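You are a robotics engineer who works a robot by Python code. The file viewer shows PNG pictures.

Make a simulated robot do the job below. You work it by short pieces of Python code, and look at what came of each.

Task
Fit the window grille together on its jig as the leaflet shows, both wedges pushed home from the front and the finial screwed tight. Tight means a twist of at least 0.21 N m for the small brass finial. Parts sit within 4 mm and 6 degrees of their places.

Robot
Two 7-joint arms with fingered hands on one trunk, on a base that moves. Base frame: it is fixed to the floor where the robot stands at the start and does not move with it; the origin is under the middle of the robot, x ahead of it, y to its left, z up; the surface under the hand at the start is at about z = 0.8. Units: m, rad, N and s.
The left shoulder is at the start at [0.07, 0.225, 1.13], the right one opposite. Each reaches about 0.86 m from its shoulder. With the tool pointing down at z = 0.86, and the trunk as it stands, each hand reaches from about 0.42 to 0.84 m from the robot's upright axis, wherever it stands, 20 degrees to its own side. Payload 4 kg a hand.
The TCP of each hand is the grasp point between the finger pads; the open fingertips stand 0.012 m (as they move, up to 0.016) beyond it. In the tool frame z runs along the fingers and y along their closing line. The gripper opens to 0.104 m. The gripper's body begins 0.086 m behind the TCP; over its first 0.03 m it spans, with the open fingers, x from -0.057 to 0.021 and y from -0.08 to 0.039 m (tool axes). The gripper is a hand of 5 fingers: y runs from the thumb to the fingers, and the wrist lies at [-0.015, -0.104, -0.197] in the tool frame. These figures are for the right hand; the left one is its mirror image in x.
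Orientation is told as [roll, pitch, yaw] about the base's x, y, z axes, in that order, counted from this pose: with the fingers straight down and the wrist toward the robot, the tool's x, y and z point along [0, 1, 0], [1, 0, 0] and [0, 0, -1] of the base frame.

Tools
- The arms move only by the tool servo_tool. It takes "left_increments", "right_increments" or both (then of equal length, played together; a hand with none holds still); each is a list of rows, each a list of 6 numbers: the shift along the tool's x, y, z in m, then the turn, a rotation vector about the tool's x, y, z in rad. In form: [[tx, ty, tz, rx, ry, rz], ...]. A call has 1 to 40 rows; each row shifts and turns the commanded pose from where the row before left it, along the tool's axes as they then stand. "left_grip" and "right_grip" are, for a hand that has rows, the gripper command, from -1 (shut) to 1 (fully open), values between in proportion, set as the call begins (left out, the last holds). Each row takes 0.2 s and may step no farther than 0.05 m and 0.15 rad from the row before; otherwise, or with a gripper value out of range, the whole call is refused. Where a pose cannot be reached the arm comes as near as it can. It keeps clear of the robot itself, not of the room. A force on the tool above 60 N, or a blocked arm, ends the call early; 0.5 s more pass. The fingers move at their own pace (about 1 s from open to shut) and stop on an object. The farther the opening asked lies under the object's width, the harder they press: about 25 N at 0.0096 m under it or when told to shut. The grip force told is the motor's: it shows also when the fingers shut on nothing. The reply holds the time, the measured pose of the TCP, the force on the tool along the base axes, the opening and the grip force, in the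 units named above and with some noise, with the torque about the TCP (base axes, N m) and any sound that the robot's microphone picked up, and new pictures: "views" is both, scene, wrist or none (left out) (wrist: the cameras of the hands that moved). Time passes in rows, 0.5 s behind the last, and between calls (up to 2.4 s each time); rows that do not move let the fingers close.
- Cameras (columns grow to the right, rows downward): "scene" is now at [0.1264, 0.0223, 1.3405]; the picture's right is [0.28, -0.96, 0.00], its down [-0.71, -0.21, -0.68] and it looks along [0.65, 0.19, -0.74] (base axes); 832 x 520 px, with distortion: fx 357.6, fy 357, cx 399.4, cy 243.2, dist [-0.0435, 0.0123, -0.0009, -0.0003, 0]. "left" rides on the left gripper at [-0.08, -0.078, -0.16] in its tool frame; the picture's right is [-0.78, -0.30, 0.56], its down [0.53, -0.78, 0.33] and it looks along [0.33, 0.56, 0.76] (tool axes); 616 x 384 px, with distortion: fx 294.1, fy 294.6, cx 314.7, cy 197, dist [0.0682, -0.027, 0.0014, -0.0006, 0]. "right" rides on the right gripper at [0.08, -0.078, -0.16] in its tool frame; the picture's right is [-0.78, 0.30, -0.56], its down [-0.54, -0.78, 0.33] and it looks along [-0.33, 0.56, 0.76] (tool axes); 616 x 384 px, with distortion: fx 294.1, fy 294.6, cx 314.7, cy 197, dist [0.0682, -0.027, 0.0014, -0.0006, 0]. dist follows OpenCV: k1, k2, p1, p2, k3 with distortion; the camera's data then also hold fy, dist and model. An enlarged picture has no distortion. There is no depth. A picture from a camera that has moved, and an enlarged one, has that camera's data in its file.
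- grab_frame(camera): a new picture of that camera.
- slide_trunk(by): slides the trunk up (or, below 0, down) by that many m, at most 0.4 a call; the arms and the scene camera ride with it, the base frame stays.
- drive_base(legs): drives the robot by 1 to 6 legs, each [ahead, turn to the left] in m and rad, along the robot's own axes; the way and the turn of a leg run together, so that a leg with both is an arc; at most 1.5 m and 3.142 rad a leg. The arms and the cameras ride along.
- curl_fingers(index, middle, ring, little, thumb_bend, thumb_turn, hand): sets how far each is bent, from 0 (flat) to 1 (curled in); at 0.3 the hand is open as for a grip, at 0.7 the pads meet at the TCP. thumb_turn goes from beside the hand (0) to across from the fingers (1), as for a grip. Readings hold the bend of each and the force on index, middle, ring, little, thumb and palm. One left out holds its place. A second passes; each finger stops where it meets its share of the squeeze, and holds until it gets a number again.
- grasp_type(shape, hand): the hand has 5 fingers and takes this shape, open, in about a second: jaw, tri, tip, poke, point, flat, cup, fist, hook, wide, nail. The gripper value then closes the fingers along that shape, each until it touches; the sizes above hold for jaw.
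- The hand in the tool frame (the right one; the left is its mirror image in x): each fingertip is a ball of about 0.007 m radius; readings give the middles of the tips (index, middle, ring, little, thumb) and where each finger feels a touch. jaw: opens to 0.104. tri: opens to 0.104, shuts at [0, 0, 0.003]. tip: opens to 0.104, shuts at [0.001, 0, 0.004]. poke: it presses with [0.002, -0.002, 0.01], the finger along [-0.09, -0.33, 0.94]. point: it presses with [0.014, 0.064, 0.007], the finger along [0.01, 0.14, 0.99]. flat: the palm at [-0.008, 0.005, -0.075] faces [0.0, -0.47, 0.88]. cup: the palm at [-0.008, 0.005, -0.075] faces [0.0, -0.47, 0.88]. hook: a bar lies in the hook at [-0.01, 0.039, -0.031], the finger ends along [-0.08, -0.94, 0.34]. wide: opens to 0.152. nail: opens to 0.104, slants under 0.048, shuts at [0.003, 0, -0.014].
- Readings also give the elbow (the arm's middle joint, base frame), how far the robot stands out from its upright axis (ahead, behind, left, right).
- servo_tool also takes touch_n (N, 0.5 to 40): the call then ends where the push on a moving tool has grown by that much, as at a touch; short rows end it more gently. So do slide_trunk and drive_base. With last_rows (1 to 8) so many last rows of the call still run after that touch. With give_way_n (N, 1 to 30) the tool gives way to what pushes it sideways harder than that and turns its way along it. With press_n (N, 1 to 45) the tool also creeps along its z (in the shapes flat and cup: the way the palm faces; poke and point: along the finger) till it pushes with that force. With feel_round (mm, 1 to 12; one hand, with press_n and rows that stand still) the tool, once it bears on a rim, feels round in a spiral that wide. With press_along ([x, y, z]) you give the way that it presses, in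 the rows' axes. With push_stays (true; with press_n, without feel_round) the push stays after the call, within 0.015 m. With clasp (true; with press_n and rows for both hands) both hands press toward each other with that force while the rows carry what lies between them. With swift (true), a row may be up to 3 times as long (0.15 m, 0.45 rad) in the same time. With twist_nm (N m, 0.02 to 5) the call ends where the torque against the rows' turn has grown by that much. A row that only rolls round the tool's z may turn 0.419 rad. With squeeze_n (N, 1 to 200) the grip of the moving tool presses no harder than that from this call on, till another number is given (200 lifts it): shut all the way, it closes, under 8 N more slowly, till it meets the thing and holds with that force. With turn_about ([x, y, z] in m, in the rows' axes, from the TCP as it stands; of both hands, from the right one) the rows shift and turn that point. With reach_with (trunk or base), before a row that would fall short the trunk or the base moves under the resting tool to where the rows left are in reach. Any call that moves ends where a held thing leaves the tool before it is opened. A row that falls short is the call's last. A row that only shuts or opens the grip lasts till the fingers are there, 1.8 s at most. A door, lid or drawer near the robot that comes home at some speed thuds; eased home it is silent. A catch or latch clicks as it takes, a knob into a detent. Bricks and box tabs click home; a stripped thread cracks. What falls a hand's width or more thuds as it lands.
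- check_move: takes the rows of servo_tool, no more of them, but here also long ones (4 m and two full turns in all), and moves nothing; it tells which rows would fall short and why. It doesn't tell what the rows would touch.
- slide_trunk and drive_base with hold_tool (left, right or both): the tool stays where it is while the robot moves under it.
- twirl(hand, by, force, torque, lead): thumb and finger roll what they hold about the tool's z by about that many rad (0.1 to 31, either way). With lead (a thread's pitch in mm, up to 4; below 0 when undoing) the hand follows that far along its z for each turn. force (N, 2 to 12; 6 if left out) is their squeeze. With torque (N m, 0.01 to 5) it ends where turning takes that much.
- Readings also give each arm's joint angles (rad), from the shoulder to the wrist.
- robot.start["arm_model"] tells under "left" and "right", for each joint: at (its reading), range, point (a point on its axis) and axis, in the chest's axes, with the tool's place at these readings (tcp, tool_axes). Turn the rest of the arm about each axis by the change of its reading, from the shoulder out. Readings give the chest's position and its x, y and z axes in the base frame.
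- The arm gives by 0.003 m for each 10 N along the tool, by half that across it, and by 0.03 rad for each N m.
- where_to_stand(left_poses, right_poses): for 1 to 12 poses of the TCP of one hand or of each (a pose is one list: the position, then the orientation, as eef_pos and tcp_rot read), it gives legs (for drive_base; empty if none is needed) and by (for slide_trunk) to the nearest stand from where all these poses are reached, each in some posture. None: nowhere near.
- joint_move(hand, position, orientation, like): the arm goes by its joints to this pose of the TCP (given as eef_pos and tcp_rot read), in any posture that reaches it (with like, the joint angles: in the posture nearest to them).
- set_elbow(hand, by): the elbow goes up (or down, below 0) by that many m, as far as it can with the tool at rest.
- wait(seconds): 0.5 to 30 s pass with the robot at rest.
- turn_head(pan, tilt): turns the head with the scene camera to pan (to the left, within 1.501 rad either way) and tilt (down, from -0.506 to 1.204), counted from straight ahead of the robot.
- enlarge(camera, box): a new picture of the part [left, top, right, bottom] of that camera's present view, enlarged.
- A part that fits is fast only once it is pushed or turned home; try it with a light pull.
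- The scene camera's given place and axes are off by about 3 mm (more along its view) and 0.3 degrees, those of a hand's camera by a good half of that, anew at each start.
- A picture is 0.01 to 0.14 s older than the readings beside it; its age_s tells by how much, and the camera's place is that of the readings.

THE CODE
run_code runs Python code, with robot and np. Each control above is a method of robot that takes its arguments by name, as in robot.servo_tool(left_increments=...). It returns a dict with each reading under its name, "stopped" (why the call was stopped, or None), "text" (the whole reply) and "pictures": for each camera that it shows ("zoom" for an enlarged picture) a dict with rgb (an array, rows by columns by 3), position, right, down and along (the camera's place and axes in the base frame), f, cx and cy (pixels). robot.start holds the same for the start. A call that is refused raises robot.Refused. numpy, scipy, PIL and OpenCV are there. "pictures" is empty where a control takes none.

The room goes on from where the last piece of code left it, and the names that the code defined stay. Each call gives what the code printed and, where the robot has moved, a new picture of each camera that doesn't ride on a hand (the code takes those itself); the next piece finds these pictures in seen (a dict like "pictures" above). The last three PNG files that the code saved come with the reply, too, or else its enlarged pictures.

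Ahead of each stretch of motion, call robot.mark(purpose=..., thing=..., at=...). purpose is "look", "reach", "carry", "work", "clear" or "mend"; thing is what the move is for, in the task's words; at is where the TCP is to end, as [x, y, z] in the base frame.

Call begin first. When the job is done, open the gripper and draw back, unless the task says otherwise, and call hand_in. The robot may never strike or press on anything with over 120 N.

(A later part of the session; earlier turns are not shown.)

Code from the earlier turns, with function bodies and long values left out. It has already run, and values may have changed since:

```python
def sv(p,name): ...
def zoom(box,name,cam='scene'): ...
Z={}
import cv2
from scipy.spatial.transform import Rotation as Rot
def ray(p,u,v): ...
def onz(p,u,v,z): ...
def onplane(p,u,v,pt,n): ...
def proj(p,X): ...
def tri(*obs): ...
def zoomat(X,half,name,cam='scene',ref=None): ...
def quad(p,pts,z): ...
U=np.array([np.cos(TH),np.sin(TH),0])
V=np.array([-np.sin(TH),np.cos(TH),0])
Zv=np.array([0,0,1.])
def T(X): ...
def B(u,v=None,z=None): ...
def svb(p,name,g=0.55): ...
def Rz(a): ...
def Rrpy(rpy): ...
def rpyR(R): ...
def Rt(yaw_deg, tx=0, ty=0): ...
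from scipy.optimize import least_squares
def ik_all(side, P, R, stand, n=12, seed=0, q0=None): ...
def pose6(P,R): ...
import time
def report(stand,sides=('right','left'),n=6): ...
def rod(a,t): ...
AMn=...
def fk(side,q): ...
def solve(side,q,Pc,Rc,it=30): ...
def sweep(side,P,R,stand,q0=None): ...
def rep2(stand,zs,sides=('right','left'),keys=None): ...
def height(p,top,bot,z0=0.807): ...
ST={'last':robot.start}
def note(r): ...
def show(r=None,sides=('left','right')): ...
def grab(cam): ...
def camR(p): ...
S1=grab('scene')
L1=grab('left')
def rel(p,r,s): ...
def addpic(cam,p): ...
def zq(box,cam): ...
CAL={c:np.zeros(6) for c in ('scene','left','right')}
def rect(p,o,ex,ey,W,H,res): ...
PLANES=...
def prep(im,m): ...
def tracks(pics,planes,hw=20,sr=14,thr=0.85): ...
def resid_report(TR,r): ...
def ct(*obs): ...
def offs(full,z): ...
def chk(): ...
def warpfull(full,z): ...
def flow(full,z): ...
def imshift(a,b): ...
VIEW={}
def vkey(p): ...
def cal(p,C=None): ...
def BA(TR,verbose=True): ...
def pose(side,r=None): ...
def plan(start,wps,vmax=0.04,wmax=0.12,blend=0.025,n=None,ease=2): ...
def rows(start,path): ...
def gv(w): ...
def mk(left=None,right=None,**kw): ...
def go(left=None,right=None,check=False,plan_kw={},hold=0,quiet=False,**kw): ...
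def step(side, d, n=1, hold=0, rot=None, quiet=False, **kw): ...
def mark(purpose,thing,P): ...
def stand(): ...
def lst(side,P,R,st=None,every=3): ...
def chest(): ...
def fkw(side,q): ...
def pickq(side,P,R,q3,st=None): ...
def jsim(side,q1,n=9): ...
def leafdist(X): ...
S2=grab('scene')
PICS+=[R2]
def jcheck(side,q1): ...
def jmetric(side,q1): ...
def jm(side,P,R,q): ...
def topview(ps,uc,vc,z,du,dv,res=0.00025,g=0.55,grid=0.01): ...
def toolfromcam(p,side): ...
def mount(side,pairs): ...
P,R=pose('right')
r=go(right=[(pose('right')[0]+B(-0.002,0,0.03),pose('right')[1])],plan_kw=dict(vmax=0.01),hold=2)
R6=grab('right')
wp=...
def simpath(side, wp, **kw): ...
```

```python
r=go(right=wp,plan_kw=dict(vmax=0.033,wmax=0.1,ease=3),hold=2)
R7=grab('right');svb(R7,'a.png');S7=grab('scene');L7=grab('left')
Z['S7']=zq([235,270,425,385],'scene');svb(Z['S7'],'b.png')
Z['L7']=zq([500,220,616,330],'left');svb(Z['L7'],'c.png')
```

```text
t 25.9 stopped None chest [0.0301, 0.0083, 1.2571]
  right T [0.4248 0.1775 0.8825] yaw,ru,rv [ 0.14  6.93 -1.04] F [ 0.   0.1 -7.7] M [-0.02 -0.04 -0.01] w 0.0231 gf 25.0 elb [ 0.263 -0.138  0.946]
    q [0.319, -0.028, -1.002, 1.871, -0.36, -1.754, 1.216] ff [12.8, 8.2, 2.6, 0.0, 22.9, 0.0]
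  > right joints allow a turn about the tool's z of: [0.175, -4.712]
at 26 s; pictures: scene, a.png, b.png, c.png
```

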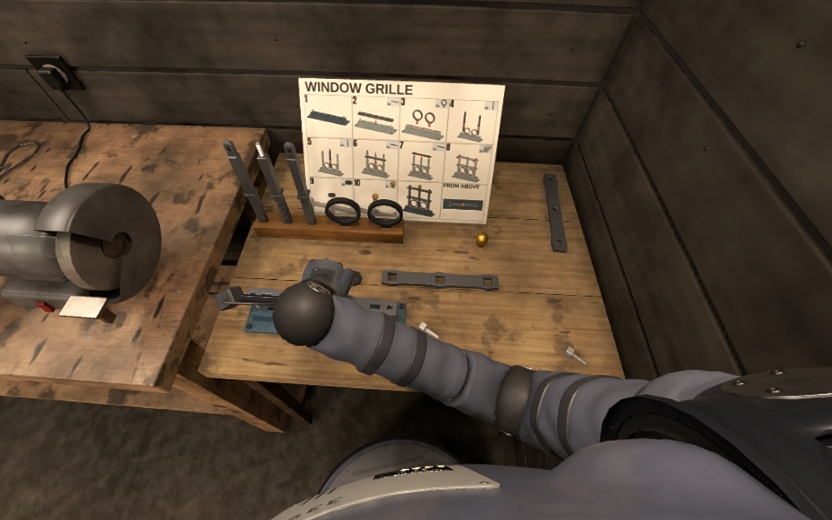

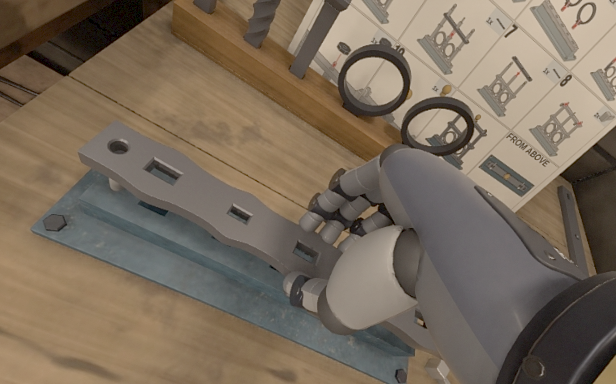

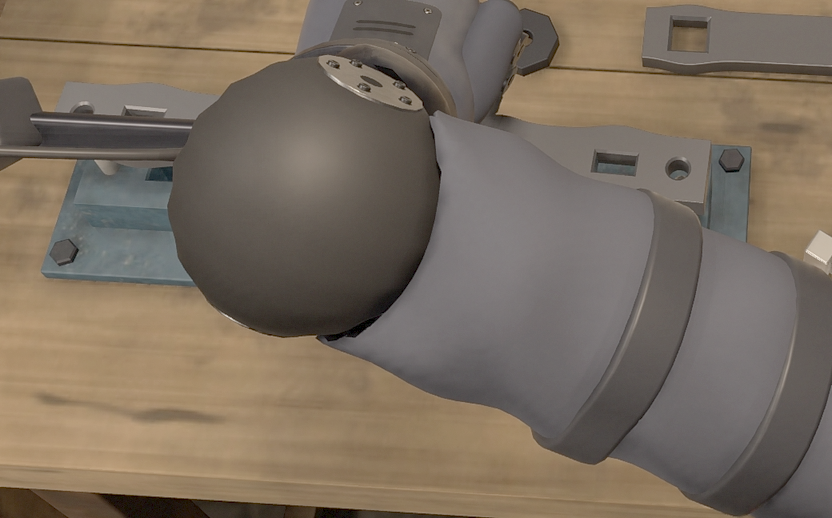

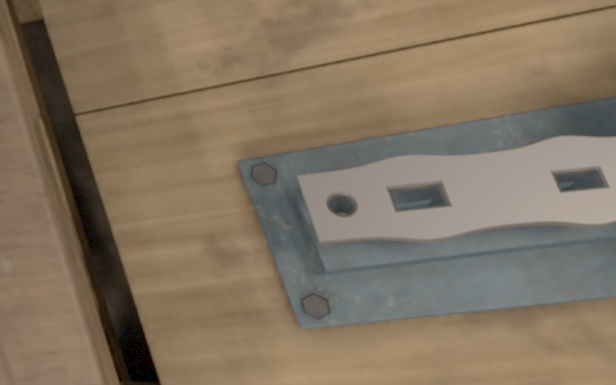

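```python
Z['R7']=zq([20,100,280,290],'right');svb(Z['R7'],'a.png')
Z['S7r']=zq([355,285,425,335],'scene');svb(Z['S7r'],'b.png')
Z['R7b']=zq([150,0,540,220],'right')
PLANES['plate']=(B(0.475,0.345,0.8095),-V,-U,680,200,0.0005)
for p in (R7,Z['R7'],Z['R7b'],Z['S7'],Z['L7'],R6): PICS.append(p)
t0=time.time()
TR=tracks(PICS,['table','leaf','jigtop','rails','plate']);X,r,idx=BA(TR);print(time.time()-t0)
Xt=np.array([x for x,(n,_) in zip(X,TR) if n=='table']);print(np.percentile(Xt[:,2],[5,10,25,50,75,90]))
chk()
```

```text
tracks 857 obs 4040 median res mm 0.15531730597650023
scene [ 0.3  1.2 -1.9 -2.  -0.7 -4.2] +- [0.8 1.  0.9 1.4 1.2 1.3]
left [ 0.1 -0.5  1.8  0.7 -1.3  1. ] +- [0.8 0.8 0.9 1.4 1.3 1.3]
right [ 0.3 -0.8 -1.   1.7 -0.1 -0.9] +- [0.7 0.6 0.9 1.2 1.1 1.3]
   scene [0.126 0.022 1.34 ] [-0.1 -0.1  0.3  0.1 -0.2 -0.1] 873 0.18
   scene [0.141 0.057 1.457] [ 0.3  0.2 -0.   0.  -0.4 -0.3] 624 0.18
   right [0.55  0.04  1.325] [ 0.  -0.4  0.4 -0.2 -0.2  1.2] 333 0.16
   scene [0.125 0.093 1.468] [-0.2  0.1 -0.5 -0.5  0.4 -0.2] 776 0.18
   scene [0.141 0.058 1.458] [ 0.  -0.   0.2 -0.   0.1 -0.1] 41 0.14
   left [0.417 0.242 1.332] [ 0.6  0.1 -0.5 -0.1  0.8  0.7] 317 0.16
   right [0.675 0.012 1.034] [-0.5  0.  -0.3  1.2 -0.7 -1.3] 139 0.25
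   right [0.548 0.245 1.242] [-0.8 -0.9 -0.4  0.5  0.1  0.4] 259 0.08
   right [0.479 0.328 1.456] [-0.1  1.2  0.  -0.  -0.2 -0.8] 340 0.09
   right [0.775 0.04  1.01 ] [ 0.4  0.2  0.3 -0.4  0.7  0.2] 12 0.45
   right [0.772 0.04  0.979] [ 0.6  0.   0.1 -0.   0.6 -0. ] 4 0.29
   right [0.27  0.318 1.049] [ 0.5 -0.3 -0.4 -0.4 -0.3  0. ] 208 0.09
   left [0.258 0.428 1.463] [-0.3 -1.   1.1 -0.5 -0.8  0.1] 92 0.12
   left [0.261 0.429 1.461] [-0.2  0.7 -0.3  0.9 -0.5 -0.4] 22 0.17
72.90569972991943
[0.8008 0.8011 0.8017 0.8085 0.8338 0.9007]
pinL (array([0.4265, 0.3033, 0.8544]), array([0.03, 0.05, 0.07]))
pinR (array([0.4284, 0.0519, 0.8537]), array([0.04, 0.13, 0.09]))
h1 (array([0.4264, 0.2775, 0.836 ]), array([0.16, 0.45, 0.3 ]))
h5 (array([0.428 , 0.078 , 0.8349]), array([0.19, 0.45, 0.26]))
midL (array([0.5244, 0.0563, 0.8108]), array([0.04, 0.04]))
midR (array([ 0.5264, -0.1426,  0.811 ]), array([0.13, 0.13]))
bot far (array([ 0.8232, -0.2447,  0.814 ]), array([0.01, 0.01]))
bot near (array([ 0.5729, -0.2444,  0.8134]), array([0.16, 0.16]))
stud (array([0.6357, 0.2982, 1.0553]), array([0.08, 0.1 , 0.13]))
at 26 s; pictures: a.png, b.png
```

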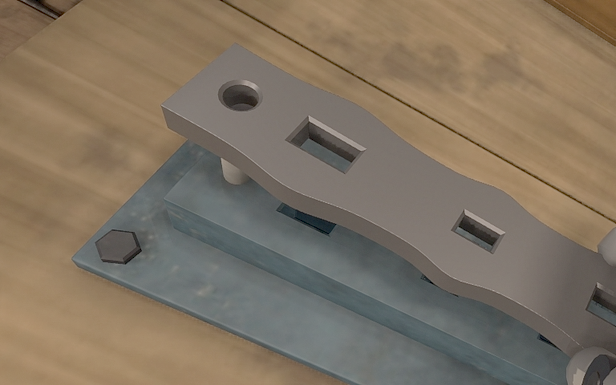

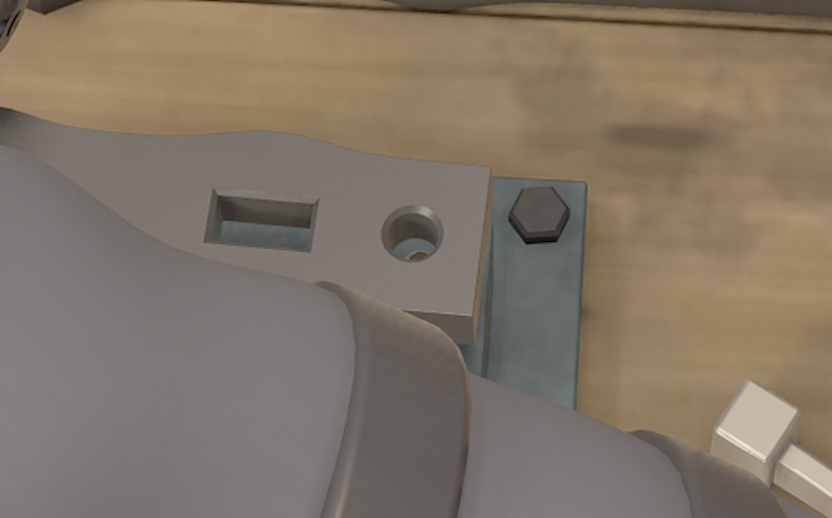

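```python
RT=np.array([U,V,Zv]).T  # table axes -> base
def fitpose(obs,x0,prior=None,scale=False,verbose=True):
    # obs: (picture,u,v,model point in table-aligned axes); x0: u,v,z,ru,rv,rz(deg)
    oc=[(ray(cal(p),u,v),np.array(m,float)) for p,u,v,m in obs]
    def pts(x,M): return B(x[:3])+(x[6] if scale else 1)*(RT@Rot.from_rotvec(np.radians(x[3:6])).as_matrix()@np.array(M,float).T).T
    def f(x):
        o=[]
        for (c,d),m in oc:
            X=pts(x,m)-c;o+=list((X-d*(X@d))/0.0002)
        if prior is not None: o+=list((x[:6]-x0[:6])/np.array(prior))
        return np.array(o)
    x0=np.array(list(x0)+([1.] if scale else []),float)
    s=least_squares(f,x0,x_scale=[.001]*3+[.3]*3+([.01] if scale else []),loss='soft_l1')
    if verbose:
        sd=np.sqrt(np.diag(np.linalg.pinv(s.jac.T@s.jac)))
        print('pose',s.x.round(4),'sd',sd.round(4));print(' res mm',(np.linalg.norm(s.fun[:3*len(oc)].reshape(-1,3),axis=1)*0.2).round(2))
    return s.x,(lambda M:T(pts(s.x,M)))
def diag(q):
    q=np.c_[np.array(q,float),np.ones(4)];x=np.cross(np.cross(q[0],q[2]),np.cross(q[1],q[3]));return x[:2]/x[2]
obs=[(Z['R7'],240,95,(0,0.125,0)),(Z['L7'],342,205,(0,0.125,0)),(Z['R7'],*diag([(307,115),(366,150),(343,174),(285,140)]),(0,0.1,0)),(Z['L7'],419,196,(0,0.1,0)),
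(Z['R7'],*diag([(465,208),(506,231),(493,253),(451,229)]),(0,0.05,0)),(Z['L7'],580,180,(0,0.05,0)),(Z['R7'],236,43,(0.014,0.137,0)),(Z['R7'],162,105,(-0.014,0.137,0)),
(Z['S7r'],412.5,233,(0,-0.125,0)),(Z['S7r'],*diag([(213,187),(320,198),(311,252),(204,242)]),(0,-0.1,0)),(Z['S7r'],491,168,(0.014,-0.137,0)),(Z['S7r'],472,316,(-0.014,-0.137,0))]
x,F=fitpose(obs,[0.427,0.177,0.885,0,0,0],scale=True)
print(F([[0,0.125,-0.012],[0,-0.125,-0.012]]))
x,F=fitpose(obs,[0.427,0.177,0.885,0,0,0])
print(F([[0,0.125,-0.012],[0,-0.125,-0.012]]))
print('pin base L seen',T(onz(cal(Z['R7']),236,174,0.835)))
```

```text
pose [ 0.4245  0.1775  0.8824 -1.539   1.896  -2.7612  1.0054] sd [0.0004 0.0001 0.001  0.5345 1.0315 0.257  0.0016]
 res mm [0.42 0.54 0.4  0.61 0.5  0.22 0.04 0.49 0.29 0.41 0.22 0.08]
[[0.4301 0.3027 0.8669]
 [0.4181 0.0518 0.8739]]
pose [ 0.4254  0.1776  0.8804 -0.2007  1.5663 -2.0983] sd [0.0004 0.0001 0.0009 0.4363 0.9183 0.2068]
 res mm [0.61 1.02 0.21 0.2  0.6  0.48 0.11 0.31 0.54 0.4  0.59 0.35]
[[0.4297 0.3024 0.8679]
 [0.4205 0.0526 0.8689]]
pin base L seen [0.4264 0.3041 0.835 ]
at 26 s; pictures: none, as the robot has not moved
```

```python
Z['R7r']=zq([370,290,470,360],'right');svb(Z['R7r'],'a.png',0.45)
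Z['R7m']=zq([215,190,335,275],'right');svb(Z['R7m'],'b.png')
Z['S7l']=zq([240,280,310,330],'scene');svb(Z['S7l'],'c.png')
print(proj(cal(Z['R7r']),B(F([[0,-0.1,0]])[0])),proj(cal(Z['R7r']),B(F([[-0.014,-0.137,0]])[0])))
```

```text
[323.5793 167.126 ] [527.302  394.9123]
at 26 s; pictures: a.png, b.png, c.png
```

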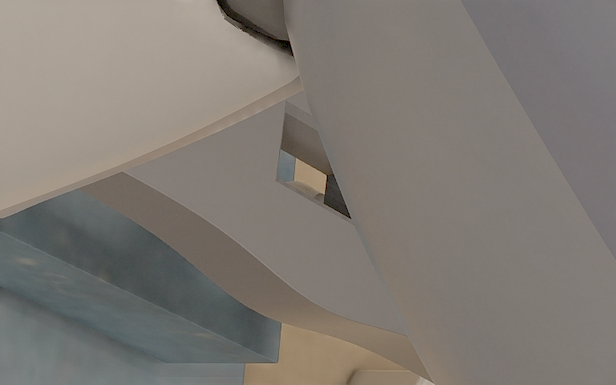

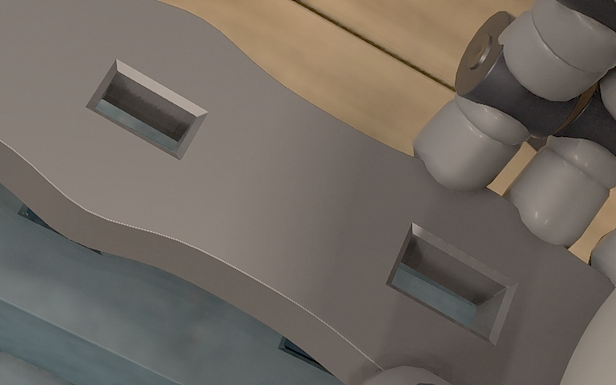

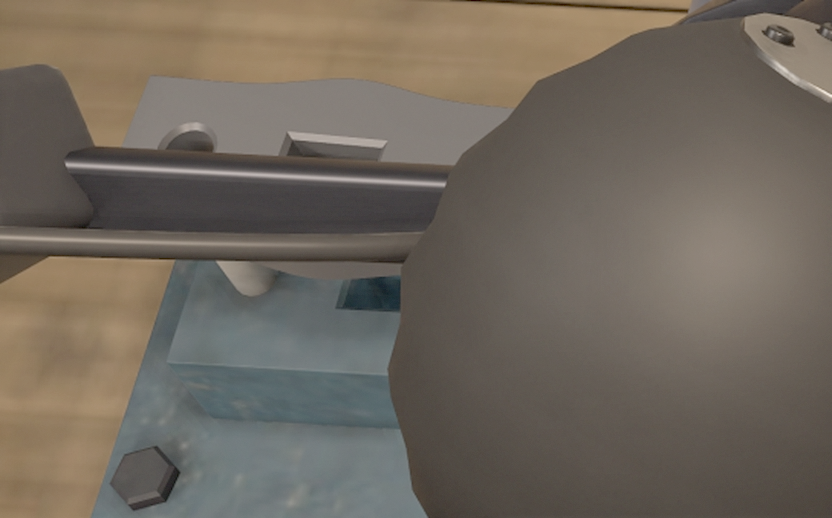

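```python
def holecorners(p,q,vc,hv,hu):
    # q: far-left, far-right, near-right, near-left (None if hidden)
    M=[(hu,vc+hv,0),(hu,vc-hv,0),(-hu,vc-hv,0),(-hu,vc+hv,0)]
    return [(p,*a,m) for a,m in zip(q,M) if a is not None]
obs2=obs+holecorners(Z['R7r'],[(286,101),None,None,(276,180)],-0.1,0.0092,0.0052)+holecorners(Z['R7m'],[(116,58),(209,112),(180,160),(85,107)],0.05,0.0072,0.0042)+holecorners(Z['R7m'],[(412,222),(518,284),(495,346),(385,284)],0,0.0092,0.0052)+holecorners(Z['S7l'],[(287,130),(388,140),None,None],0.1,0.0092,0.0052)+[(Z['S7l'],152,75,(0.014,0.137,0))]
x,F=fitpose(obs2,[0.427,0.177,0.885,0,0,0],scale=True)
print(F([[0,0.125,-0.012],[0,-0.125,-0.012]]))
print('pinL',ct((Z['S7l'],254,280),(Z['R7'],236,174)))
```

```text
pose [ 0.4254  0.1776  0.8809 -0.952   1.1713 -2.4475  1.0038] sd [0.0001 0.0001 0.0002 0.1072 0.7373 0.0563 0.0009]
 res mm [0.64 0.74 0.32 0.63 0.43 0.66 0.11 0.19 0.21 0.57 0.37 0.13 0.2  0.16 0.23 0.24 0.03 0.12 0.27 0.15 0.05 0.25 0.46 0.52 0.08]
[[0.4304 0.3027 0.8667]
 [0.4198 0.052  0.871 ]]
pinL (array([0.4269, 0.3046, 0.8334]), array([0.14, 0.14]))
at 26 s; pictures: none, as the robot has not moved
```

```python
def about(side,C,C2,rot):
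    # pose of the TCP that takes the held point C (table axes) to C2 and turns by rot (deg, table axes)
    P,R=pose(side);dR=Rot.from_rotvec(np.radians(B(rot))).as_matrix()
    return B(C2)+dR@(P-B(C)),dR@R
PINL=np.array([0.4265,0.3033]);PINR=np.array([0.4284,0.0519]);JC=(PINL+PINR)/2
r=go(right=[about('right',[0.4251,0.1774,0.8689],[JC[0],JC[1],0.857],[0.95,-0.6,2.87])],plan_kw=dict(vmax=0.006,wmax=0.03),hold=1)
Z['R8']=zq([20,100,280,290],'right');svb(Z['R8'],'a.png')
Z['S8r']=zq([355,285,425,335],'scene');svb(Z['S8r'],'b.png')
Z['L8']=zq([510,255,590,305],'left');svb(Z['L8'],'c.png')
```

```text
t 27.3 stopped None chest [0.03, 0.0086, 1.2571]
  right T [0.4266 0.178  0.8694] yaw,ru,rv [ 3.17  8.08 -1.62] F [-0.1 -0.7 -7.5] M [0.01 0.02 0.01] w 0.0231 gf 25.1 elb [ 0.263 -0.152  0.946]
    q [0.304, 0.009, -1.004, 1.868, -0.337, -1.67, 1.208] ff [12.8, 8.2, 2.6, 0.1, 22.9, 0.0]
  > right joints allow a turn about the tool's z of: [0.175, -4.712]
at 27 s; pictures: scene, a.png, b.png, c.png
```

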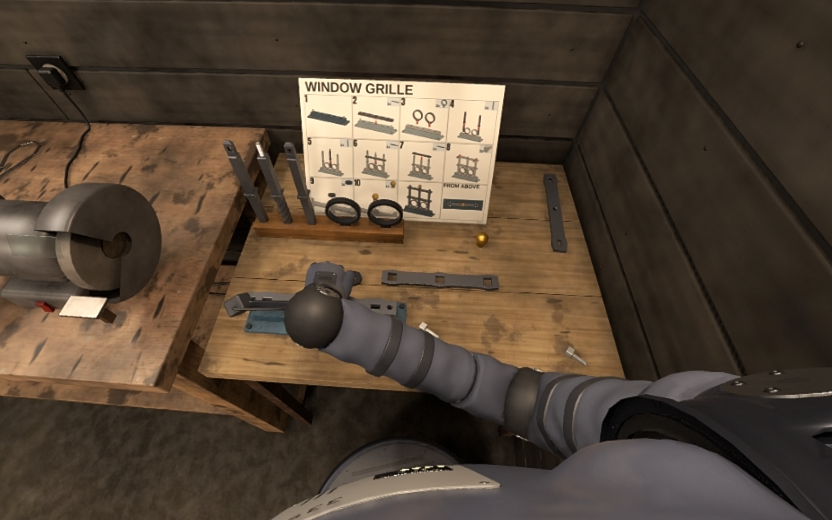

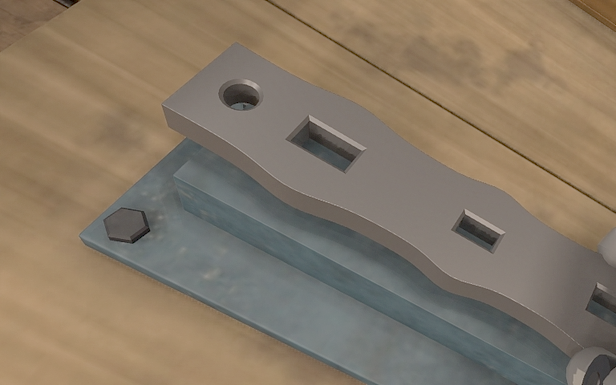

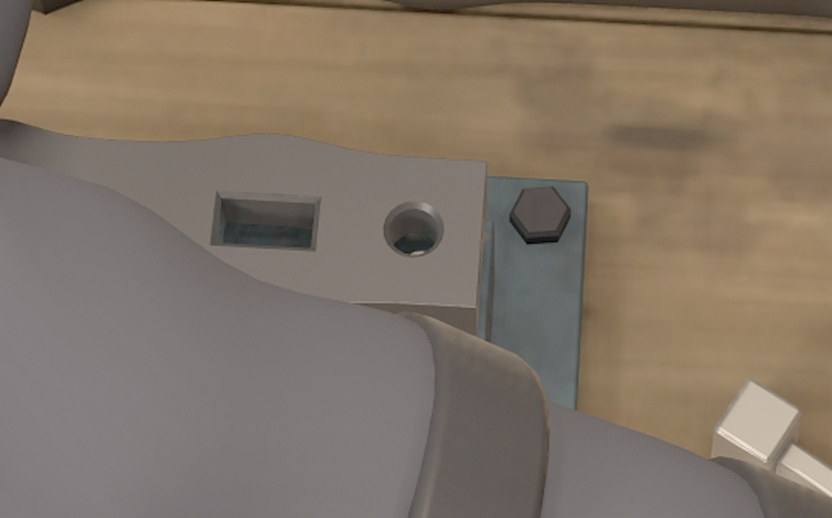

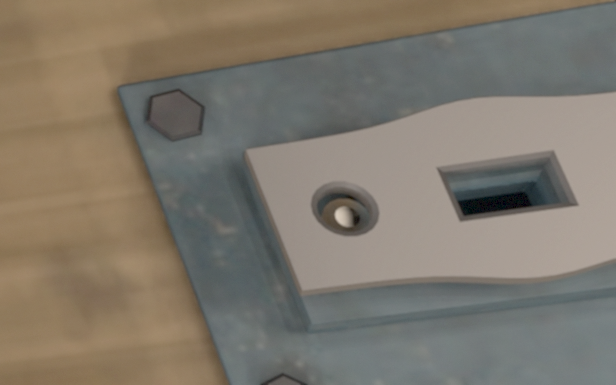

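```python
print(T(onz(cal(Z['S8r']),414,229,0.869)),T(onz(cal(Z['L8']),345,208,0.869)),T(onz(cal(Z['L8']),345,216,0.8544)))
r=step('right',[0,0,-0.026],n=10,touch_n=7)
Z['R9']=zq([20,100,280,290],'right');svb(Z['R9'],'a.png')
Z['S9r']=zq([355,285,425,335],'scene');svb(Z['S9r'],'b.png')
```

```text
[0.4274 0.0528 0.869 ] [0.4267 0.3043 0.869 ] [0.4268 0.3037 0.8544]
t 30.2 stopped stopped in row 10 (right hand): the force on the tool changed by as much as was asked; the commanded pose now lies on the row's line, as far along as the tool got chest [0.0298, 0.008, 1.2571]
  right T [0.4257 0.1783 0.8471] yaw,ru,rv [ 3.23  8.13 -1.62] F [-0.4 -1.4 -4.3] M [0.03 0.07 0.08] w 0.0232 gf 24.7 elb [ 0.253 -0.159  0.942]
    q [0.279, 0.023, -1.005, 1.824, -0.347, -1.604, 1.23] ff [13.1, 8.0, 2.5, 0.1, 23.3, 0.0]
  > right joints allow a turn about the tool's z of: [0.349, -4.712]
  > stopped in row 10 (right hand): the force on the tool changed by as much as was asked; the commanded pose now lies on the row's line, as far along as the tool got
at 30 s; pictures: scene, a.png, b.png
```

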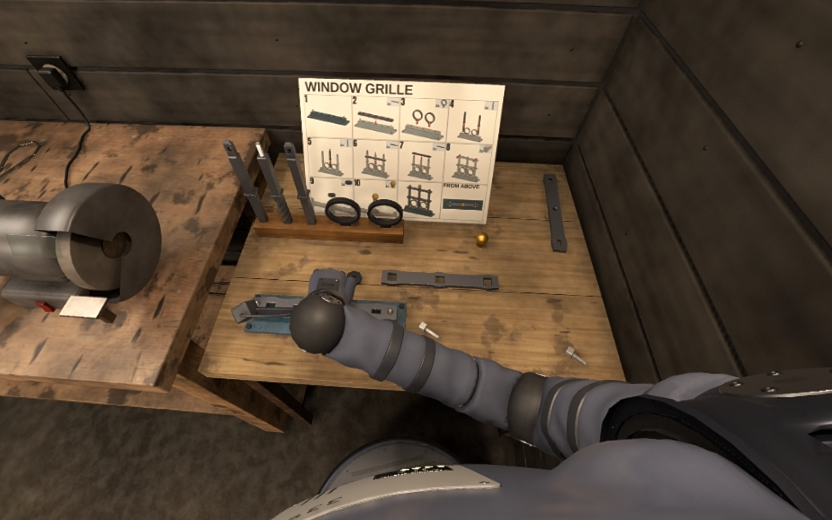

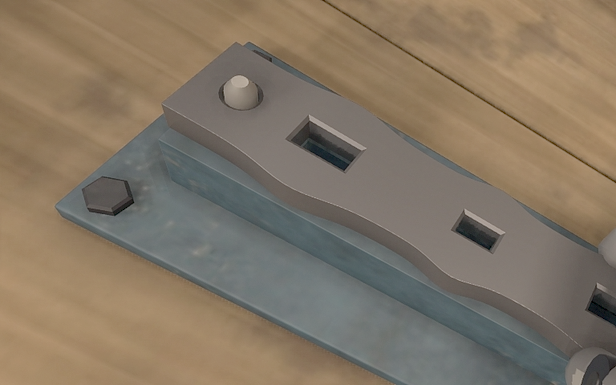

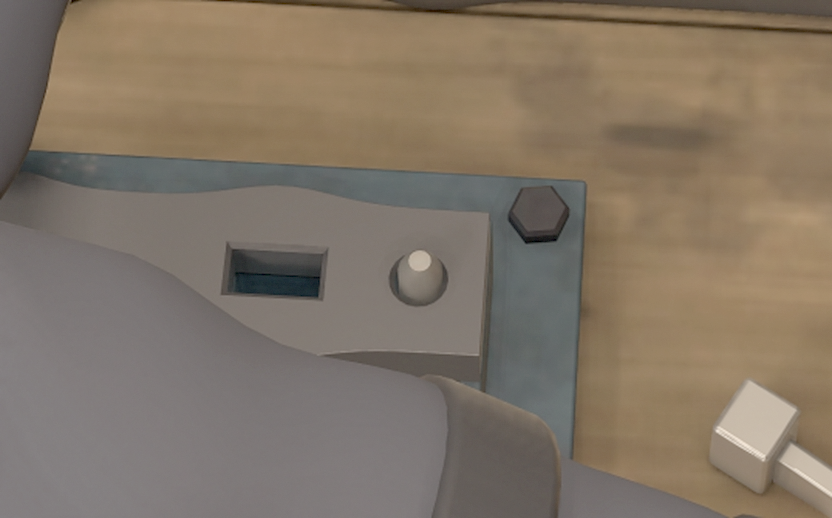

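```python
def press(side,n,rows_=4,d=(0,0,-1),**kw):
    P,R=pose(side);a=R.T@B(np.array(d,float))
    r=note(robot.servo_tool(**{side+'_increments':[[0.]*6]*rows_},press_n=n,press_along=[float(x) for x in a],**kw));show(r,[side]);return r
mark('work','bottom rail',pose('right')[0])
r=press('right',12,4)
Z['R9']=zq([20,100,280,290],'right');svb(Z['R9'],'a.png')
```

```text
t 31.1 stopped None chest [0.0284, 0.0072, 1.2573]
  right T [0.4265 0.1773 0.8477] yaw,ru,rv [ 3.2   8.42 -1.74] F [-1.1 -1.5  6.5] M [-0.03  0.03  0.08] w 0.0236 gf 25.0 elb [ 0.253 -0.159  0.942]
    q [0.278, 0.023, -1.005, 1.82, -0.349, -1.595, 1.234] ff [13.5, 8.7, 2.4, 0.0, 24.7, 0.1]
  > right joints allow a turn about the tool's z of: [0.349, -4.712]
at 31 s; pictures: scene, a.png
```

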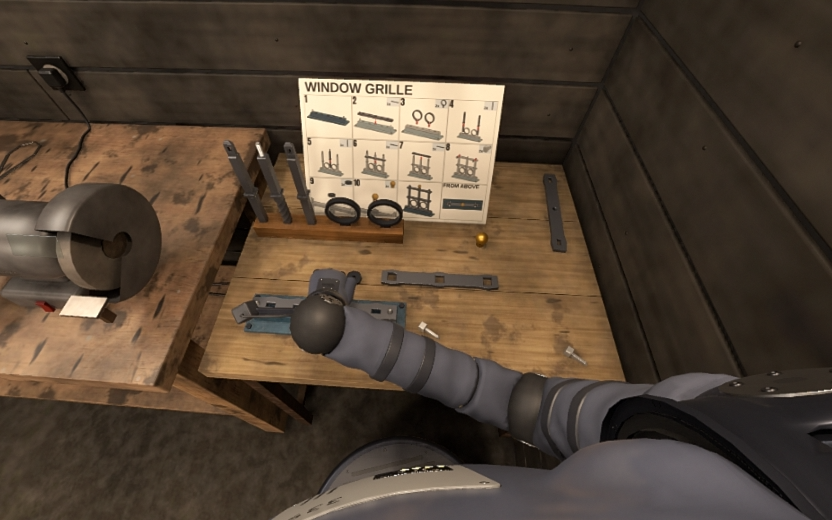

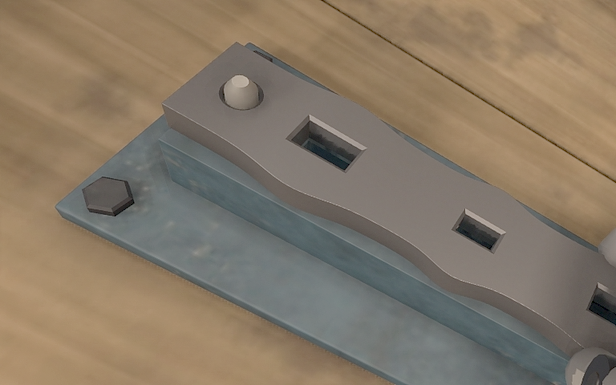

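```python
print('nut',ct((S1,288,218),(S2,117,245),(L1,411,287)))
Zg=zq([0,170,200,330],'scene');svb(Zg,'a.png')
Z['Sring']=zq([310,185,420,250],'scene');svb(Z['Sring'],'b.png')
Z['Rring']=zq([320,30,490,170],'right');svb(Z['Rring'],'c.png')
```

```text
nut (array([0.4278, 0.472 , 1.021 ]), array([3.2 , 3.89, 2.71]))
at 31 s; pictures: a.png, b.png, c.png
```

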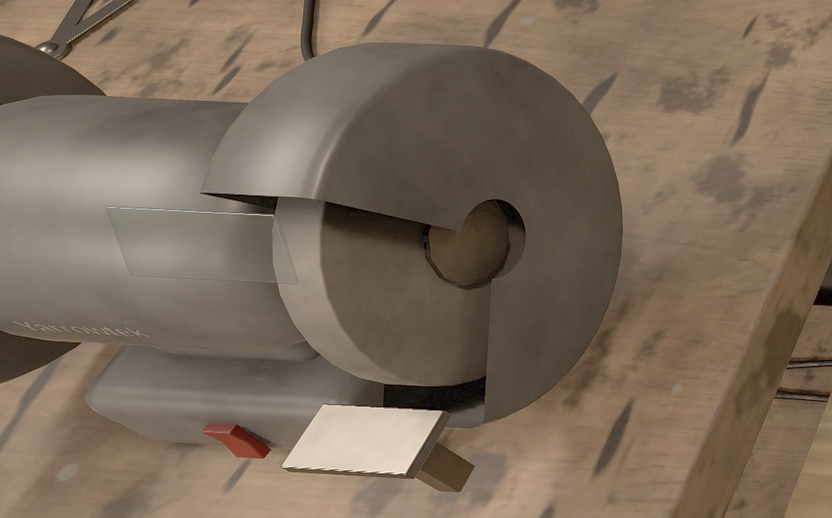

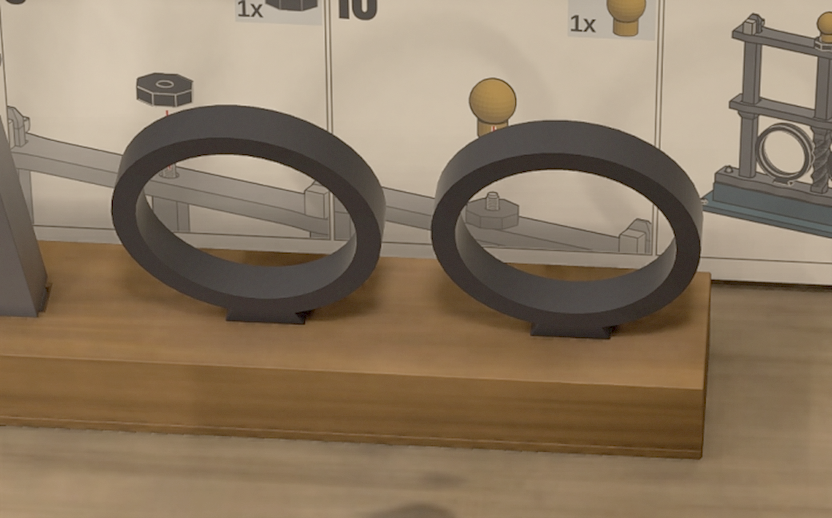

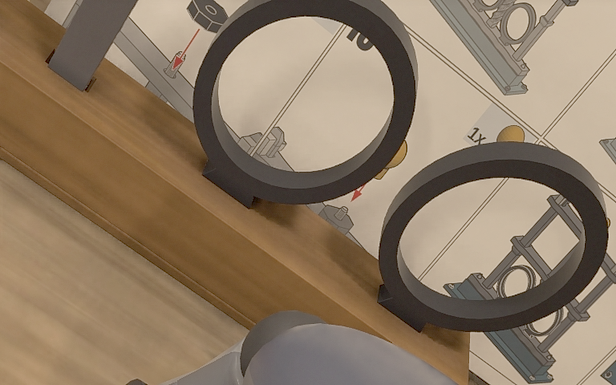

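```python
REF=[Z['jig1'],Z['leaf1'],Z['S2a'],Z['S2b'],Z['R2a'],Z['R7b'],Z['jig']]
def register(pics,planes=('table','leaf','plate','jigtop'),refs=None,verbose=True):
    key=vkey(pics[0]);VIEW.pop(key,None)
    tr=tracks(list(pics)+(refs or REF),planes);Xs=[];Ds=[]
    for n,obs in tr:
        mine=[d for p,d in obs if vkey(p)==key];oth=[(p,d) for p,d in obs if vkey(p)!=key]
        if not mine or len({vkey(p) for p,_ in oth})<1: continue
        o,ex,ey=PLANES[n][:3];nn=np.cross(ex,ey)
        A=np.outer(nn,nn)*0.02;b=A@o;rs=[]
        for p,d in oth:
            pc=cal(p);dd=camR(pc)@d;M=np.eye(3)-np.outer(dd,dd);A=A+M;b=b+M@pc['position'];rs.append((M,pc['position']))
        X=np.linalg.solve(A,b)
        if max(np.linalg.norm(M@(X-c)) for M,c in rs)>0.0005: continue
        for d in mine: Xs.append(X);Ds.append(d)
    if len(Xs)<4: print('register: few points',len(Xs));return
    Xs=np.array(Xs);Ds=np.array(Ds);p=pics[0];R=camR(p);sig=np.array([.001]*3+[.002]*3)
    def f(x,pr=True):
        e=CAL[p['cam']]+x;c=np.array(p['position'])+R@e[:3];d=Ds@(R@cv2.Rodrigues(e[3:].copy())[0]).T;Y=Xs-c
        r=Y-d*np.sum(Y*d,1)[:,None]
        return np.r_[r.ravel()/0.0003,x/sig] if pr else r
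    s=least_squares(f,np.zeros(6),loss='cauchy',x_scale=0.001);VIEW[key]=s.x
    if verbose: print('registered',key[0],len(Xs),(s.x*1e3).round(1),'med res',(1e3*np.median(np.linalg.norm(f(s.x,False),axis=1))).round(2))
PLANES['table']=(B(0.9,0.39,0.8012),-V,-U,1520,1180,0.0005)
Xl=T(np.array([x for x,(n,_) in zip(BA(TR,False)[0],TR) if n=='leaf']));Xl=Xl[np.abs(Xl[:,0]-0.7798-0.5781*(Xl[:,2]-0.98))<0.005]
co=np.linalg.lstsq(np.c_[np.ones(len(Xl)),Xl[:,1],Xl[:,2]-0.98],Xl[:,0],rcond=None)[0];print(co)
lu=lambda v,z:B(co[0]+co[1]*v+co[2]*(z-0.98),v,z)
ex=lu(-0.16,1.07)-lu(0.28,1.07);ex/=np.linalg.norm(ex);ey=lu(0.28,0.81)-lu(0.28,1.07);ey/=np.linalg.norm(ey)
PLANES['leaf']=(lu(0.28,1.07),ex,ey,880,600,0.0005)
t0=time.time();register([Z['Sring'],grab('scene')]);register([Z['Rring'],grab('right')]);print(time.time()-t0)
for nm,a,b,c in [('r1 FL',(226,320),(202,175),(215,350)),('r1 FR',(305,323),(251,209),(306,351)),('r2 FL',(530,335),(377,301),(565,355)),('r2 FR',(610,338),(420,333),(657,356))]:
    print(nm,ct((Z['Sring'],*a),(Z['Rring'],*b),(Z['ring'],*c)))
def grind(X):
    u,v,z=T(X);return np.hypot(max(0,np.hypot(u-0.42,z-1.02)-0.10),max(0,0.47-v))
def simpath(side,wp,q=None,start=None,quiet=False,**kw):
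    q=np.array(ST['last'][side+'_joint angles']) if q is None else q;c,Rc=chest();pl=plan(start or pose(side),wp,**kw)
    for i,(P,R) in enumerate(pl):
        q,J,pts=solve(side,q,Rc.T@(P-c),Rc.T@R)
        if q is None: print('fail',i);return
        e=c+Rc@pts[3];w=c+Rc@pts[5];g=min(grind(e+(w-e)*f)-(0.083-0.04*f) for f in np.linspace(0,1,6))
        if not quiet and (i%3==0 or i==len(pl)-1): print(i,T(P).round(3),q.round(2),'elb',T(e).round(3),'grinder %.3f'%g)
    return q
q=simpath('left',[(B(0.55,0.25,1.2),Rt(5,0,5)),(B(0.62,0.16,1.0),Rt(0,0,12)),(B(0.636,0.16,0.915),Rt(0,0,12)),(B(0.636,0.16,0.96),Rt(0,0,12)),(B(0.427,0.22,0.96),Rt(0,0,12)),(B(0.427,0.22,0.925),Rt(0,0,12))])
```

```text
[ 0.782  -0.0064  0.5775]
registered scene 254 [-0.5 -0.5  0.4 -0.6  0.6 -0.5] med res 0.25
registered right 87 [ 0.  -1.  -1.4  0.7 -0.1 -1.2] med res 0.18
29.722697257995605
r1 FL (array([0.6316, 0.1807, 0.8376]), array([0.12, 0.14, 0.16]))
r1 FR (array([0.6311, 0.1571, 0.8384]), array([0.23, 0.14, 0.18]))
r2 FL (array([0.6321, 0.0911, 0.8376]), array([0.08, 0.19, 0.12]))
r2 FR (array([0.6323, 0.0675, 0.8376]), array([0.2 , 0.12, 0.08]))
0 [0.422 0.434 1.297] [ 1.46  0.92 -0.58  1.87  1.23 -2.01  0.64] elb [0.164 0.539 1.252] grinder 0.162
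3 [0.477 0.354 1.255] [ 1.43  0.73 -0.71  1.9   1.11 -1.95  0.74] elb [0.221 0.507 1.238] grinder 0.112
6 [0.539 0.266 1.206] [ 1.41  0.49 -0.89  1.81  0.94 -1.86  0.78] elb [0.28  0.454 1.223] grinder 0.065
9 [0.58  0.211 1.114] [ 1.3   0.36 -1.06  1.72  0.75 -1.71  0.8 ] elb [0.301 0.416 1.184] grinder 0.033
12 [0.616 0.167 1.01 ] [ 1.19  0.22 -1.23  1.53  0.57 -1.52  0.8 ] elb [0.313 0.372 1.144] grinder 0.034
15 [0.633 0.161 0.939] [ 1.11  0.17 -1.29  1.38  0.48 -1.36  0.81] elb [0.309 0.353 1.117] grinder 0.043
18 [0.546 0.186 0.96 ] [ 1.06  0.39 -1.28  1.81  0.48 -1.55  0.91] elb [0.269 0.414 1.11 ] grinder 0.011
21 [0.439 0.217 0.952] [ 0.95  0.62 -1.31  2.21  0.42 -1.65  1.03] elb [0.206 0.469 1.099] grinder 0.045
23 [0.427 0.22  0.925] [ 0.89  0.65 -1.35  2.22  0.35 -1.6   1.05] elb [0.19  0.473 1.089] grinder 0.053
at 31 s; pictures: none, as the robot has not moved
```

```python
def simz(side,dz,wp,q=None,start=None,every=4):
    c,Rc=chest();c=c+[0,0,dz];q=np.array(ST['last'][side+'_joint angles']) if q is None else q
    if start is None: P,R=pose(side);start=(P+[0,0,dz],R)
    pl=plan(start,wp);rg=AMn[side]['rg'];G=[];Mg=[];E=[]
    for i,(P,R) in enumerate(pl):
        q,J,pts=solve(side,q,Rc.T@(P-c),Rc.T@R)
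        if q is None: print('fail',i,T(P));return
        e=c+Rc@pts[3];w=c+Rc@pts[5];G.append(min(grind(e+(w-e)*f)-(0.083-0.04*f) for f in np.linspace(0,1,6)));mg=np.minimum(q-rg[:,0],rg[:,1]-q);Mg.append((mg.min(),mg.argmin()));E.append(T(e))
    k=int(np.argmin([m[0] for m in Mg[2:]]))+2
    print('  dz',dz,'grinder %.3f'%min(G),'margin %.2f j%d at'%(Mg[k][0],Mg[k][1]+1),T(pl[k][0]).round(2),'elbow v %.3f..%.3f'%(np.min(E,0)[1],np.max(E,0)[1]),'end',q.round(2),E[-1].round(2))
    return q,pl[-1]
R12=Rt(0,0,12);Rv=Rt(0)
for dz in (0,0.06,0.12):
    print(dz)
    q,s=simz('left',dz,[(B(0.55,0.25,1.2),Rt(5,0,5)),(B(0.62,0.16,1.0),R12),(B(0.636,0.16,0.915),R12),(B(0.636,0.16,0.96),R12),(B(0.427,0.22,0.96),R12),(B(0.427,0.22,0.925),R12)])
    q,s=simz('left',dz,[(B(0.427,0.22,0.97),R12),(B(0.636,0.072,0.97),R12),(B(0.636,0.072,0.915),R12),(B(0.636,0.072,0.96),R12),(B(0.427,0.12,0.96),R12)],q,s)
    q,s=simz('left',dz,[(B(0.5,0.3,1.09),Rv),(B(0.636,0.352,1.09),Rv),(B(0.636,0.352,1.01),Rv),(B(0.636,0.352,1.06),Rv),(B(0.427,0.277,1.06),Rv),(B(0.427,0.277,1.02),Rv),(B(0.427,0.277,1.1),Rv)],q,s)
    q,s=simz('left',dz,[(B(0.636,0.243,1.09),Rv),(B(0.636,0.243,1.01),Rv),(B(0.636,0.243,1.06),Rv),(B(0.5,0.077,1.06),Rv),(B(0.427,0.077,1.06),Rv),(B(0.427,0.077,1.02),Rv),(B(0.427,0.077,1.1),Rv)],q,s)
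```

```text
0
  dz 0 grinder 0.011 margin 0.03 j6 at [0.46 0.38 1.27] elbow v 0.353..0.539 end [ 0.89  0.65 -1.35  2.22  0.35 -1.6   1.05] [0.19 0.47 1.09]
  dz 0 grinder 0.013 margin 0.13 j6 at [0.43 0.12 0.96] elbow v 0.283..0.473 end [ 0.97  0.32 -1.39  2.16  0.37 -1.87  1.16] [0.27 0.39 1.08]
  dz 0 grinder 0.013 margin 0.20 j4 at [0.43 0.28 1.06] elbow v 0.399..0.525 end [ 1.09  0.87 -0.87  2.31  1.01 -1.64  0.9 ] [0.16 0.52 1.17]
  dz 0 grinder 0.016 margin -0.01 j6 at [0.43 0.08 1.1 ] elbow v 0.361..0.520 end [ 1.18  0.18 -1.1   2.21  0.74 -2.02  1.27] [0.32 0.36 1.14]
0.06
  dz 0.06 grinder 0.040 margin 0.06 j6 at [0.45 0.39 1.32] elbow v 0.342..0.540 end [ 0.78  0.65 -1.4   2.11  0.21 -1.48  1.06] [0.17 0.47 1.12]
  dz 0.06 grinder 0.040 margin 0.26 j6 at [0.43 0.12 0.96] elbow v 0.270..0.466 end [ 0.84  0.34 -1.44  2.08  0.21 -1.75  1.14] [0.24 0.39 1.11]
  dz 0.06 grinder 0.040 margin 0.20 j4 at [0.43 0.28 1.1 ] elbow v 0.399..0.528 end [ 0.98  0.92 -0.98  2.31  0.85 -1.49  0.92] [0.14 0.53 1.21]
  dz 0.06 grinder 0.044 margin 0.09 j6 at [0.43 0.08 1.1 ] elbow v 0.370..0.523 end [ 1.05  0.23 -1.2   2.22  0.57 -1.92  1.24] [0.29 0.37 1.16]
0.12
  dz 0.12 grinder 0.073 margin 0.08 j6 at [0.45 0.4  1.37] elbow v 0.324..0.541 end [ 0.67  0.62 -1.42  1.97  0.09 -1.35  1.08] [0.16 0.45 1.16]
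  dz 0.12 grinder 0.074 margin 0.28 j2 at [0.64 0.07 0.94] elbow v 0.251..0.454 end [ 0.72  0.35 -1.47  1.96  0.08 -1.61  1.13] [0.21 0.38 1.14]
  dz 0.12 grinder 0.065 margin 0.23 j4 at [0.43 0.28 1.1 ] elbow v 0.393..0.526 end [ 0.87  0.93 -1.08  2.28  0.69 -1.36  0.94] [0.12 0.53 1.25]
  dz 0.12 grinder 0.074 margin 0.20 j6 at [0.43 0.08 1.1 ] elbow v 0.375..0.521 end [ 0.91  0.28 -1.28  2.18  0.41 -1.8   1.21] [0.26 0.38 1.18]
at 31 s; pictures: none, as the robot has not moved
```

```python
mark('clear','bottom rail',pose('right')[0]+[0,0,0.10])
r=note(robot.servo_tool(right_increments=[[0.]*6]*2,right_grip=gv(0.056)))
r=note(robot.slide_trunk(by=0.10));show(r)
q,s=simz('right',0,[(B(0.46,0.0,0.95),Rt(0,0,5)),(B(0.52,-0.19,0.93),Rt(0,0,5))])
R10=grab('right');svb(R10,'a.png')
```

```text
t 36.1 stopped None chest [0.0291, 0.0092, 1.3572]
  left T [0.4148 0.4469 1.3998] yaw,ru,rv [16.12  0.06  0.11] F [ 0.1 -0.3  0.6] M [0.02 0.01 0.  ] w 0.1036 gf 0.0 elb [0.154 0.545 1.352]
    q [1.468, 0.949, -0.564, 1.861, 1.248, -2.009, 0.627] ff [0.0, 0.0, 0.0, 0.1, 0.0, 0.0]
  right T [0.4273 0.1768 0.9469] yaw,ru,rv [ 3.19  8.3  -1.74] F [ 0.5 -0.1  0.3] M [ 0.02 -0.01 -0.01] w 0.0544 gf 0.0 elb [ 0.254 -0.158  1.041]
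    q [0.276, 0.024, -1.005, 1.824, -0.351, -1.599, 1.232] ff [0.1, 0.1, 0.1, 0.1, 0.0, 0.1]
  dz 0 grinder 0.314 margin 0.30 j4 at [ 0.49 -0.08  0.94] elbow v -0.464..-0.171 end [-0.15  1.02 -0.4   2.13  0.26 -1.05  1.17] [ 0.23 -0.46  1.18]
at 36 s; pictures: scene, a.png
```

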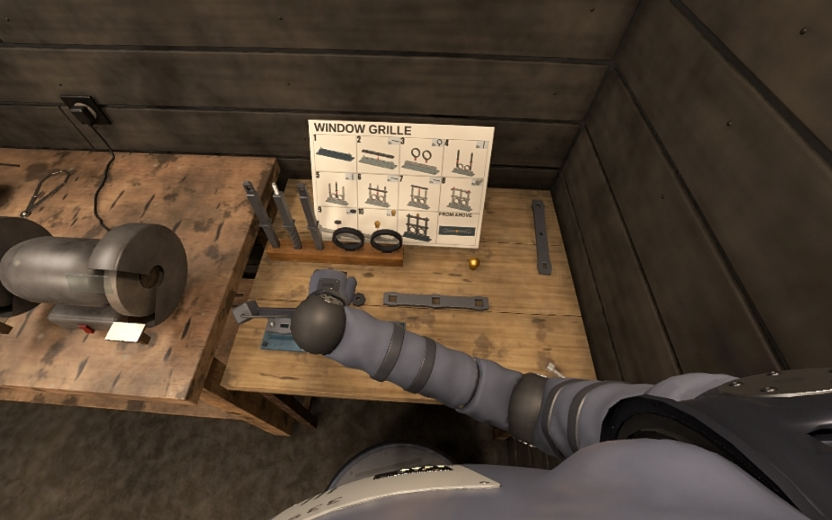

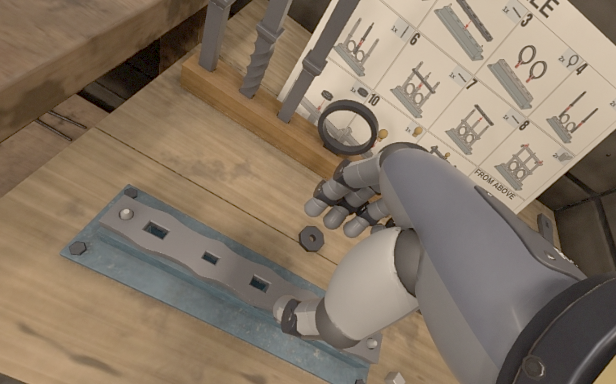

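```python
Pp,Rp=B(0.57,-0.21,0.92),Rt(-5,0,0)
o=lst('right',Pp,Rp,every=2)
m,q1,e=min(o,key=lambda x:abs(x[2][1]+0.225)+(x[2][2]>1.2));print(m,q1,e);jsim('right',q1)
```

```text
m0.06 [ 1.61  1.05 -2.5   1.97  0.27 -0.9   2.08] [ 0.407 -0.415  1.348]
  m0.27 [ 1.46  1.13 -2.3   1.97  0.29 -0.93  1.95] [ 0.389 -0.432  1.327]
  m0.49 [ 1.29  1.18 -2.08  1.97  0.3  -0.95  1.84] [ 0.374 -0.443  1.309]
  m0.54 [ 1.11  1.2  -1.86  1.97  0.3  -0.97  1.75] [ 0.36  -0.451  1.292]
  m0.54 [ 0.93  1.22 -1.64  1.97  0.3  -1.    1.67] [ 0.348 -0.456  1.276]
  m0.54 [ 0.74  1.21 -1.42  1.97  0.3  -1.02  1.59] [ 0.335 -0.459  1.261]
  m0.54 [ 0.65  1.21 -1.31  1.97  0.3  -1.03  1.56] [ 0.328 -0.46   1.253]
  m0.54 [ 0.47  1.18 -1.09  1.97  0.3  -1.05  1.47] [ 0.314 -0.461  1.235]
  m0.54 [ 0.3   1.13 -0.87  1.97  0.29 -1.07  1.37] [ 0.298 -0.46   1.214]
  m0.54 [ 0.14  1.06 -0.65  1.97  0.28 -1.11  1.26] [ 0.279 -0.454  1.189]
  m0.54 [ 0.02  0.95 -0.46  1.97  0.26 -1.14  1.11] [ 0.255 -0.442  1.159]
  m0.54 [-0.07  0.81 -0.28  1.97  0.23 -1.18  0.94] [ 0.23  -0.42   1.125]
  m0.54 [-0.11  0.65 -0.13  1.97  0.19 -1.22  0.76] [ 0.206 -0.387  1.092]
  m0.54 [-0.13  0.47  0.01  1.97  0.15 -1.25  0.57] [ 0.187 -0.344  1.063]
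  m0.54 [-0.11  0.29  0.13  1.97  0.09 -1.27  0.37] [ 0.173 -0.294  1.042]
  m0.52 [-0.08  0.12  0.26  1.97  0.03 -1.28  0.17] [ 0.167 -0.239  1.03 ]
  m0.35 [-0.02 -0.05  0.38  1.97 -0.03 -1.28 -0.03] [ 0.169 -0.183  1.027]
  m0.19 [ 0.05 -0.21  0.52  1.97 -0.08 -1.27 -0.22] [ 0.178 -0.129  1.034]
  m0.05 [ 0.15 -0.35  0.67  1.97 -0.13 -1.26 -0.4 ] [ 0.193 -0.08   1.049]
0.519785648188915 [-0.0776  0.1184  0.2552  1.9692  0.0333 -1.2835  0.1706] [ 0.1674 -0.2389  1.0297]
  tcp [0.428 0.178 0.947] cam [0.342 0.23  1.115] wrist [0.32  0.129 1.137] elbow [ 0.254 -0.159  1.042] z [ 0.02  0.15 -0.99]
  tcp [0.456 0.151 0.945] cam [0.379 0.204 1.115] wrist [0.356 0.104 1.139] elbow [ 0.244 -0.168  1.039] z [-0.02  0.14 -0.99]
  tcp [0.484 0.117 0.94 ] cam [0.412 0.171 1.114] wrist [0.39  0.071 1.138] elbow [ 0.234 -0.177  1.036] z [-0.05  0.14 -0.99]
  tcp [0.509 0.076 0.935] cam [0.442 0.132 1.11 ] wrist [0.419 0.033 1.135] elbow [ 0.224 -0.187  1.033] z [-0.07  0.14 -0.99]
  tcp [0.531 0.029 0.93 ] cam [0.466 0.088 1.104] wrist [ 0.442 -0.011  1.131] elbow [ 0.213 -0.197  1.031] z [-0.07  0.13 -0.99]
  tcp [ 0.549 -0.024  0.925] cam [0.485 0.039 1.098] wrist [ 0.458 -0.06   1.126] elbow [ 0.202 -0.207  1.03 ] z [-0.07  0.12 -0.99]
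  tcp [ 0.562 -0.082  0.921] cam [ 0.496 -0.014  1.091] wrist [ 0.467 -0.111  1.121] elbow [ 0.191 -0.218  1.029] z [-0.05  0.09 -0.99]
  tcp [ 0.569 -0.146  0.919] cam [ 0.501 -0.069  1.085] wrist [ 0.469 -0.164  1.118] elbow [ 0.179 -0.229  1.029] z [-0.03  0.05 -1.  ]
  tcp [ 0.569 -0.213  0.92 ] cam [ 0.499 -0.126  1.08 ] wrist [ 0.464 -0.218  1.117] elbow [ 0.166 -0.24   1.03 ] z [-0. -0. -1.]
at 36 s; pictures: none, as the robot has not moved
```

```python
mark('clear','bottom rail',Pp)
r=jm('right',Pp,Rp,q1)
RING=[np.array([0.6373,0.169,0.880]),np.array([0.638,0.0793,0.880])]
def ringgrip(C,R,back=0.0): return B(C)-R@np.array([0.002,0,0.037+back])
mark('reach','ring',ringgrip(RING[0],R12))
r=note(robot.grasp_type(shape='tri',hand='left'));print(r['left_fingertips'],r['left_bend'])
go(left=[(B(0.56,0.22,1.2),Rt(5,0,7)),(B(0.62,0.15,1.04),R12),(ringgrip(RING[0],R12,0.04),R12)],check=True)
```

```text
t 38.8 stopped None chest [0.0293, 0.0088, 1.3568]
  right T [ 0.5693 -0.2107  0.9192] yaw,ru,rv [-4.85  0.17  0.06] F [-0.7  0.3 -0.4] M [ 0.    0.   -0.01] w 0.0544 gf 0.1 elb [ 0.169 -0.25   1.028]
    q [-0.079, 0.147, 0.229, 1.967, 0.045, -1.285, 0.201] ff [0.1, 0.1, 0.0, 0.0, 0.1, 0.0]
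[[-0.0088, 0.058, 0.0033], [0.0085, 0.0593, 0.0035], [0.0246, -0.0069, -0.0528], [0.0374, -0.009, -0.0571], [-0.0004, -0.0593, 0.0019]] [0.31, 0.3, 0.93, 0.93, 0.3, 0.97]
CHECK 18 rows: every row is in reach
left fingertips at the last pose, as now bent (base frame): [[0.633, 0.317, 0.951], [0.629, 0.335, 0.954], [0.565, 0.322, 1.012], [0.56, 0.331, 1.019], [0.518, 0.295, 0.954]]
at 40 s; pictures: scene
```

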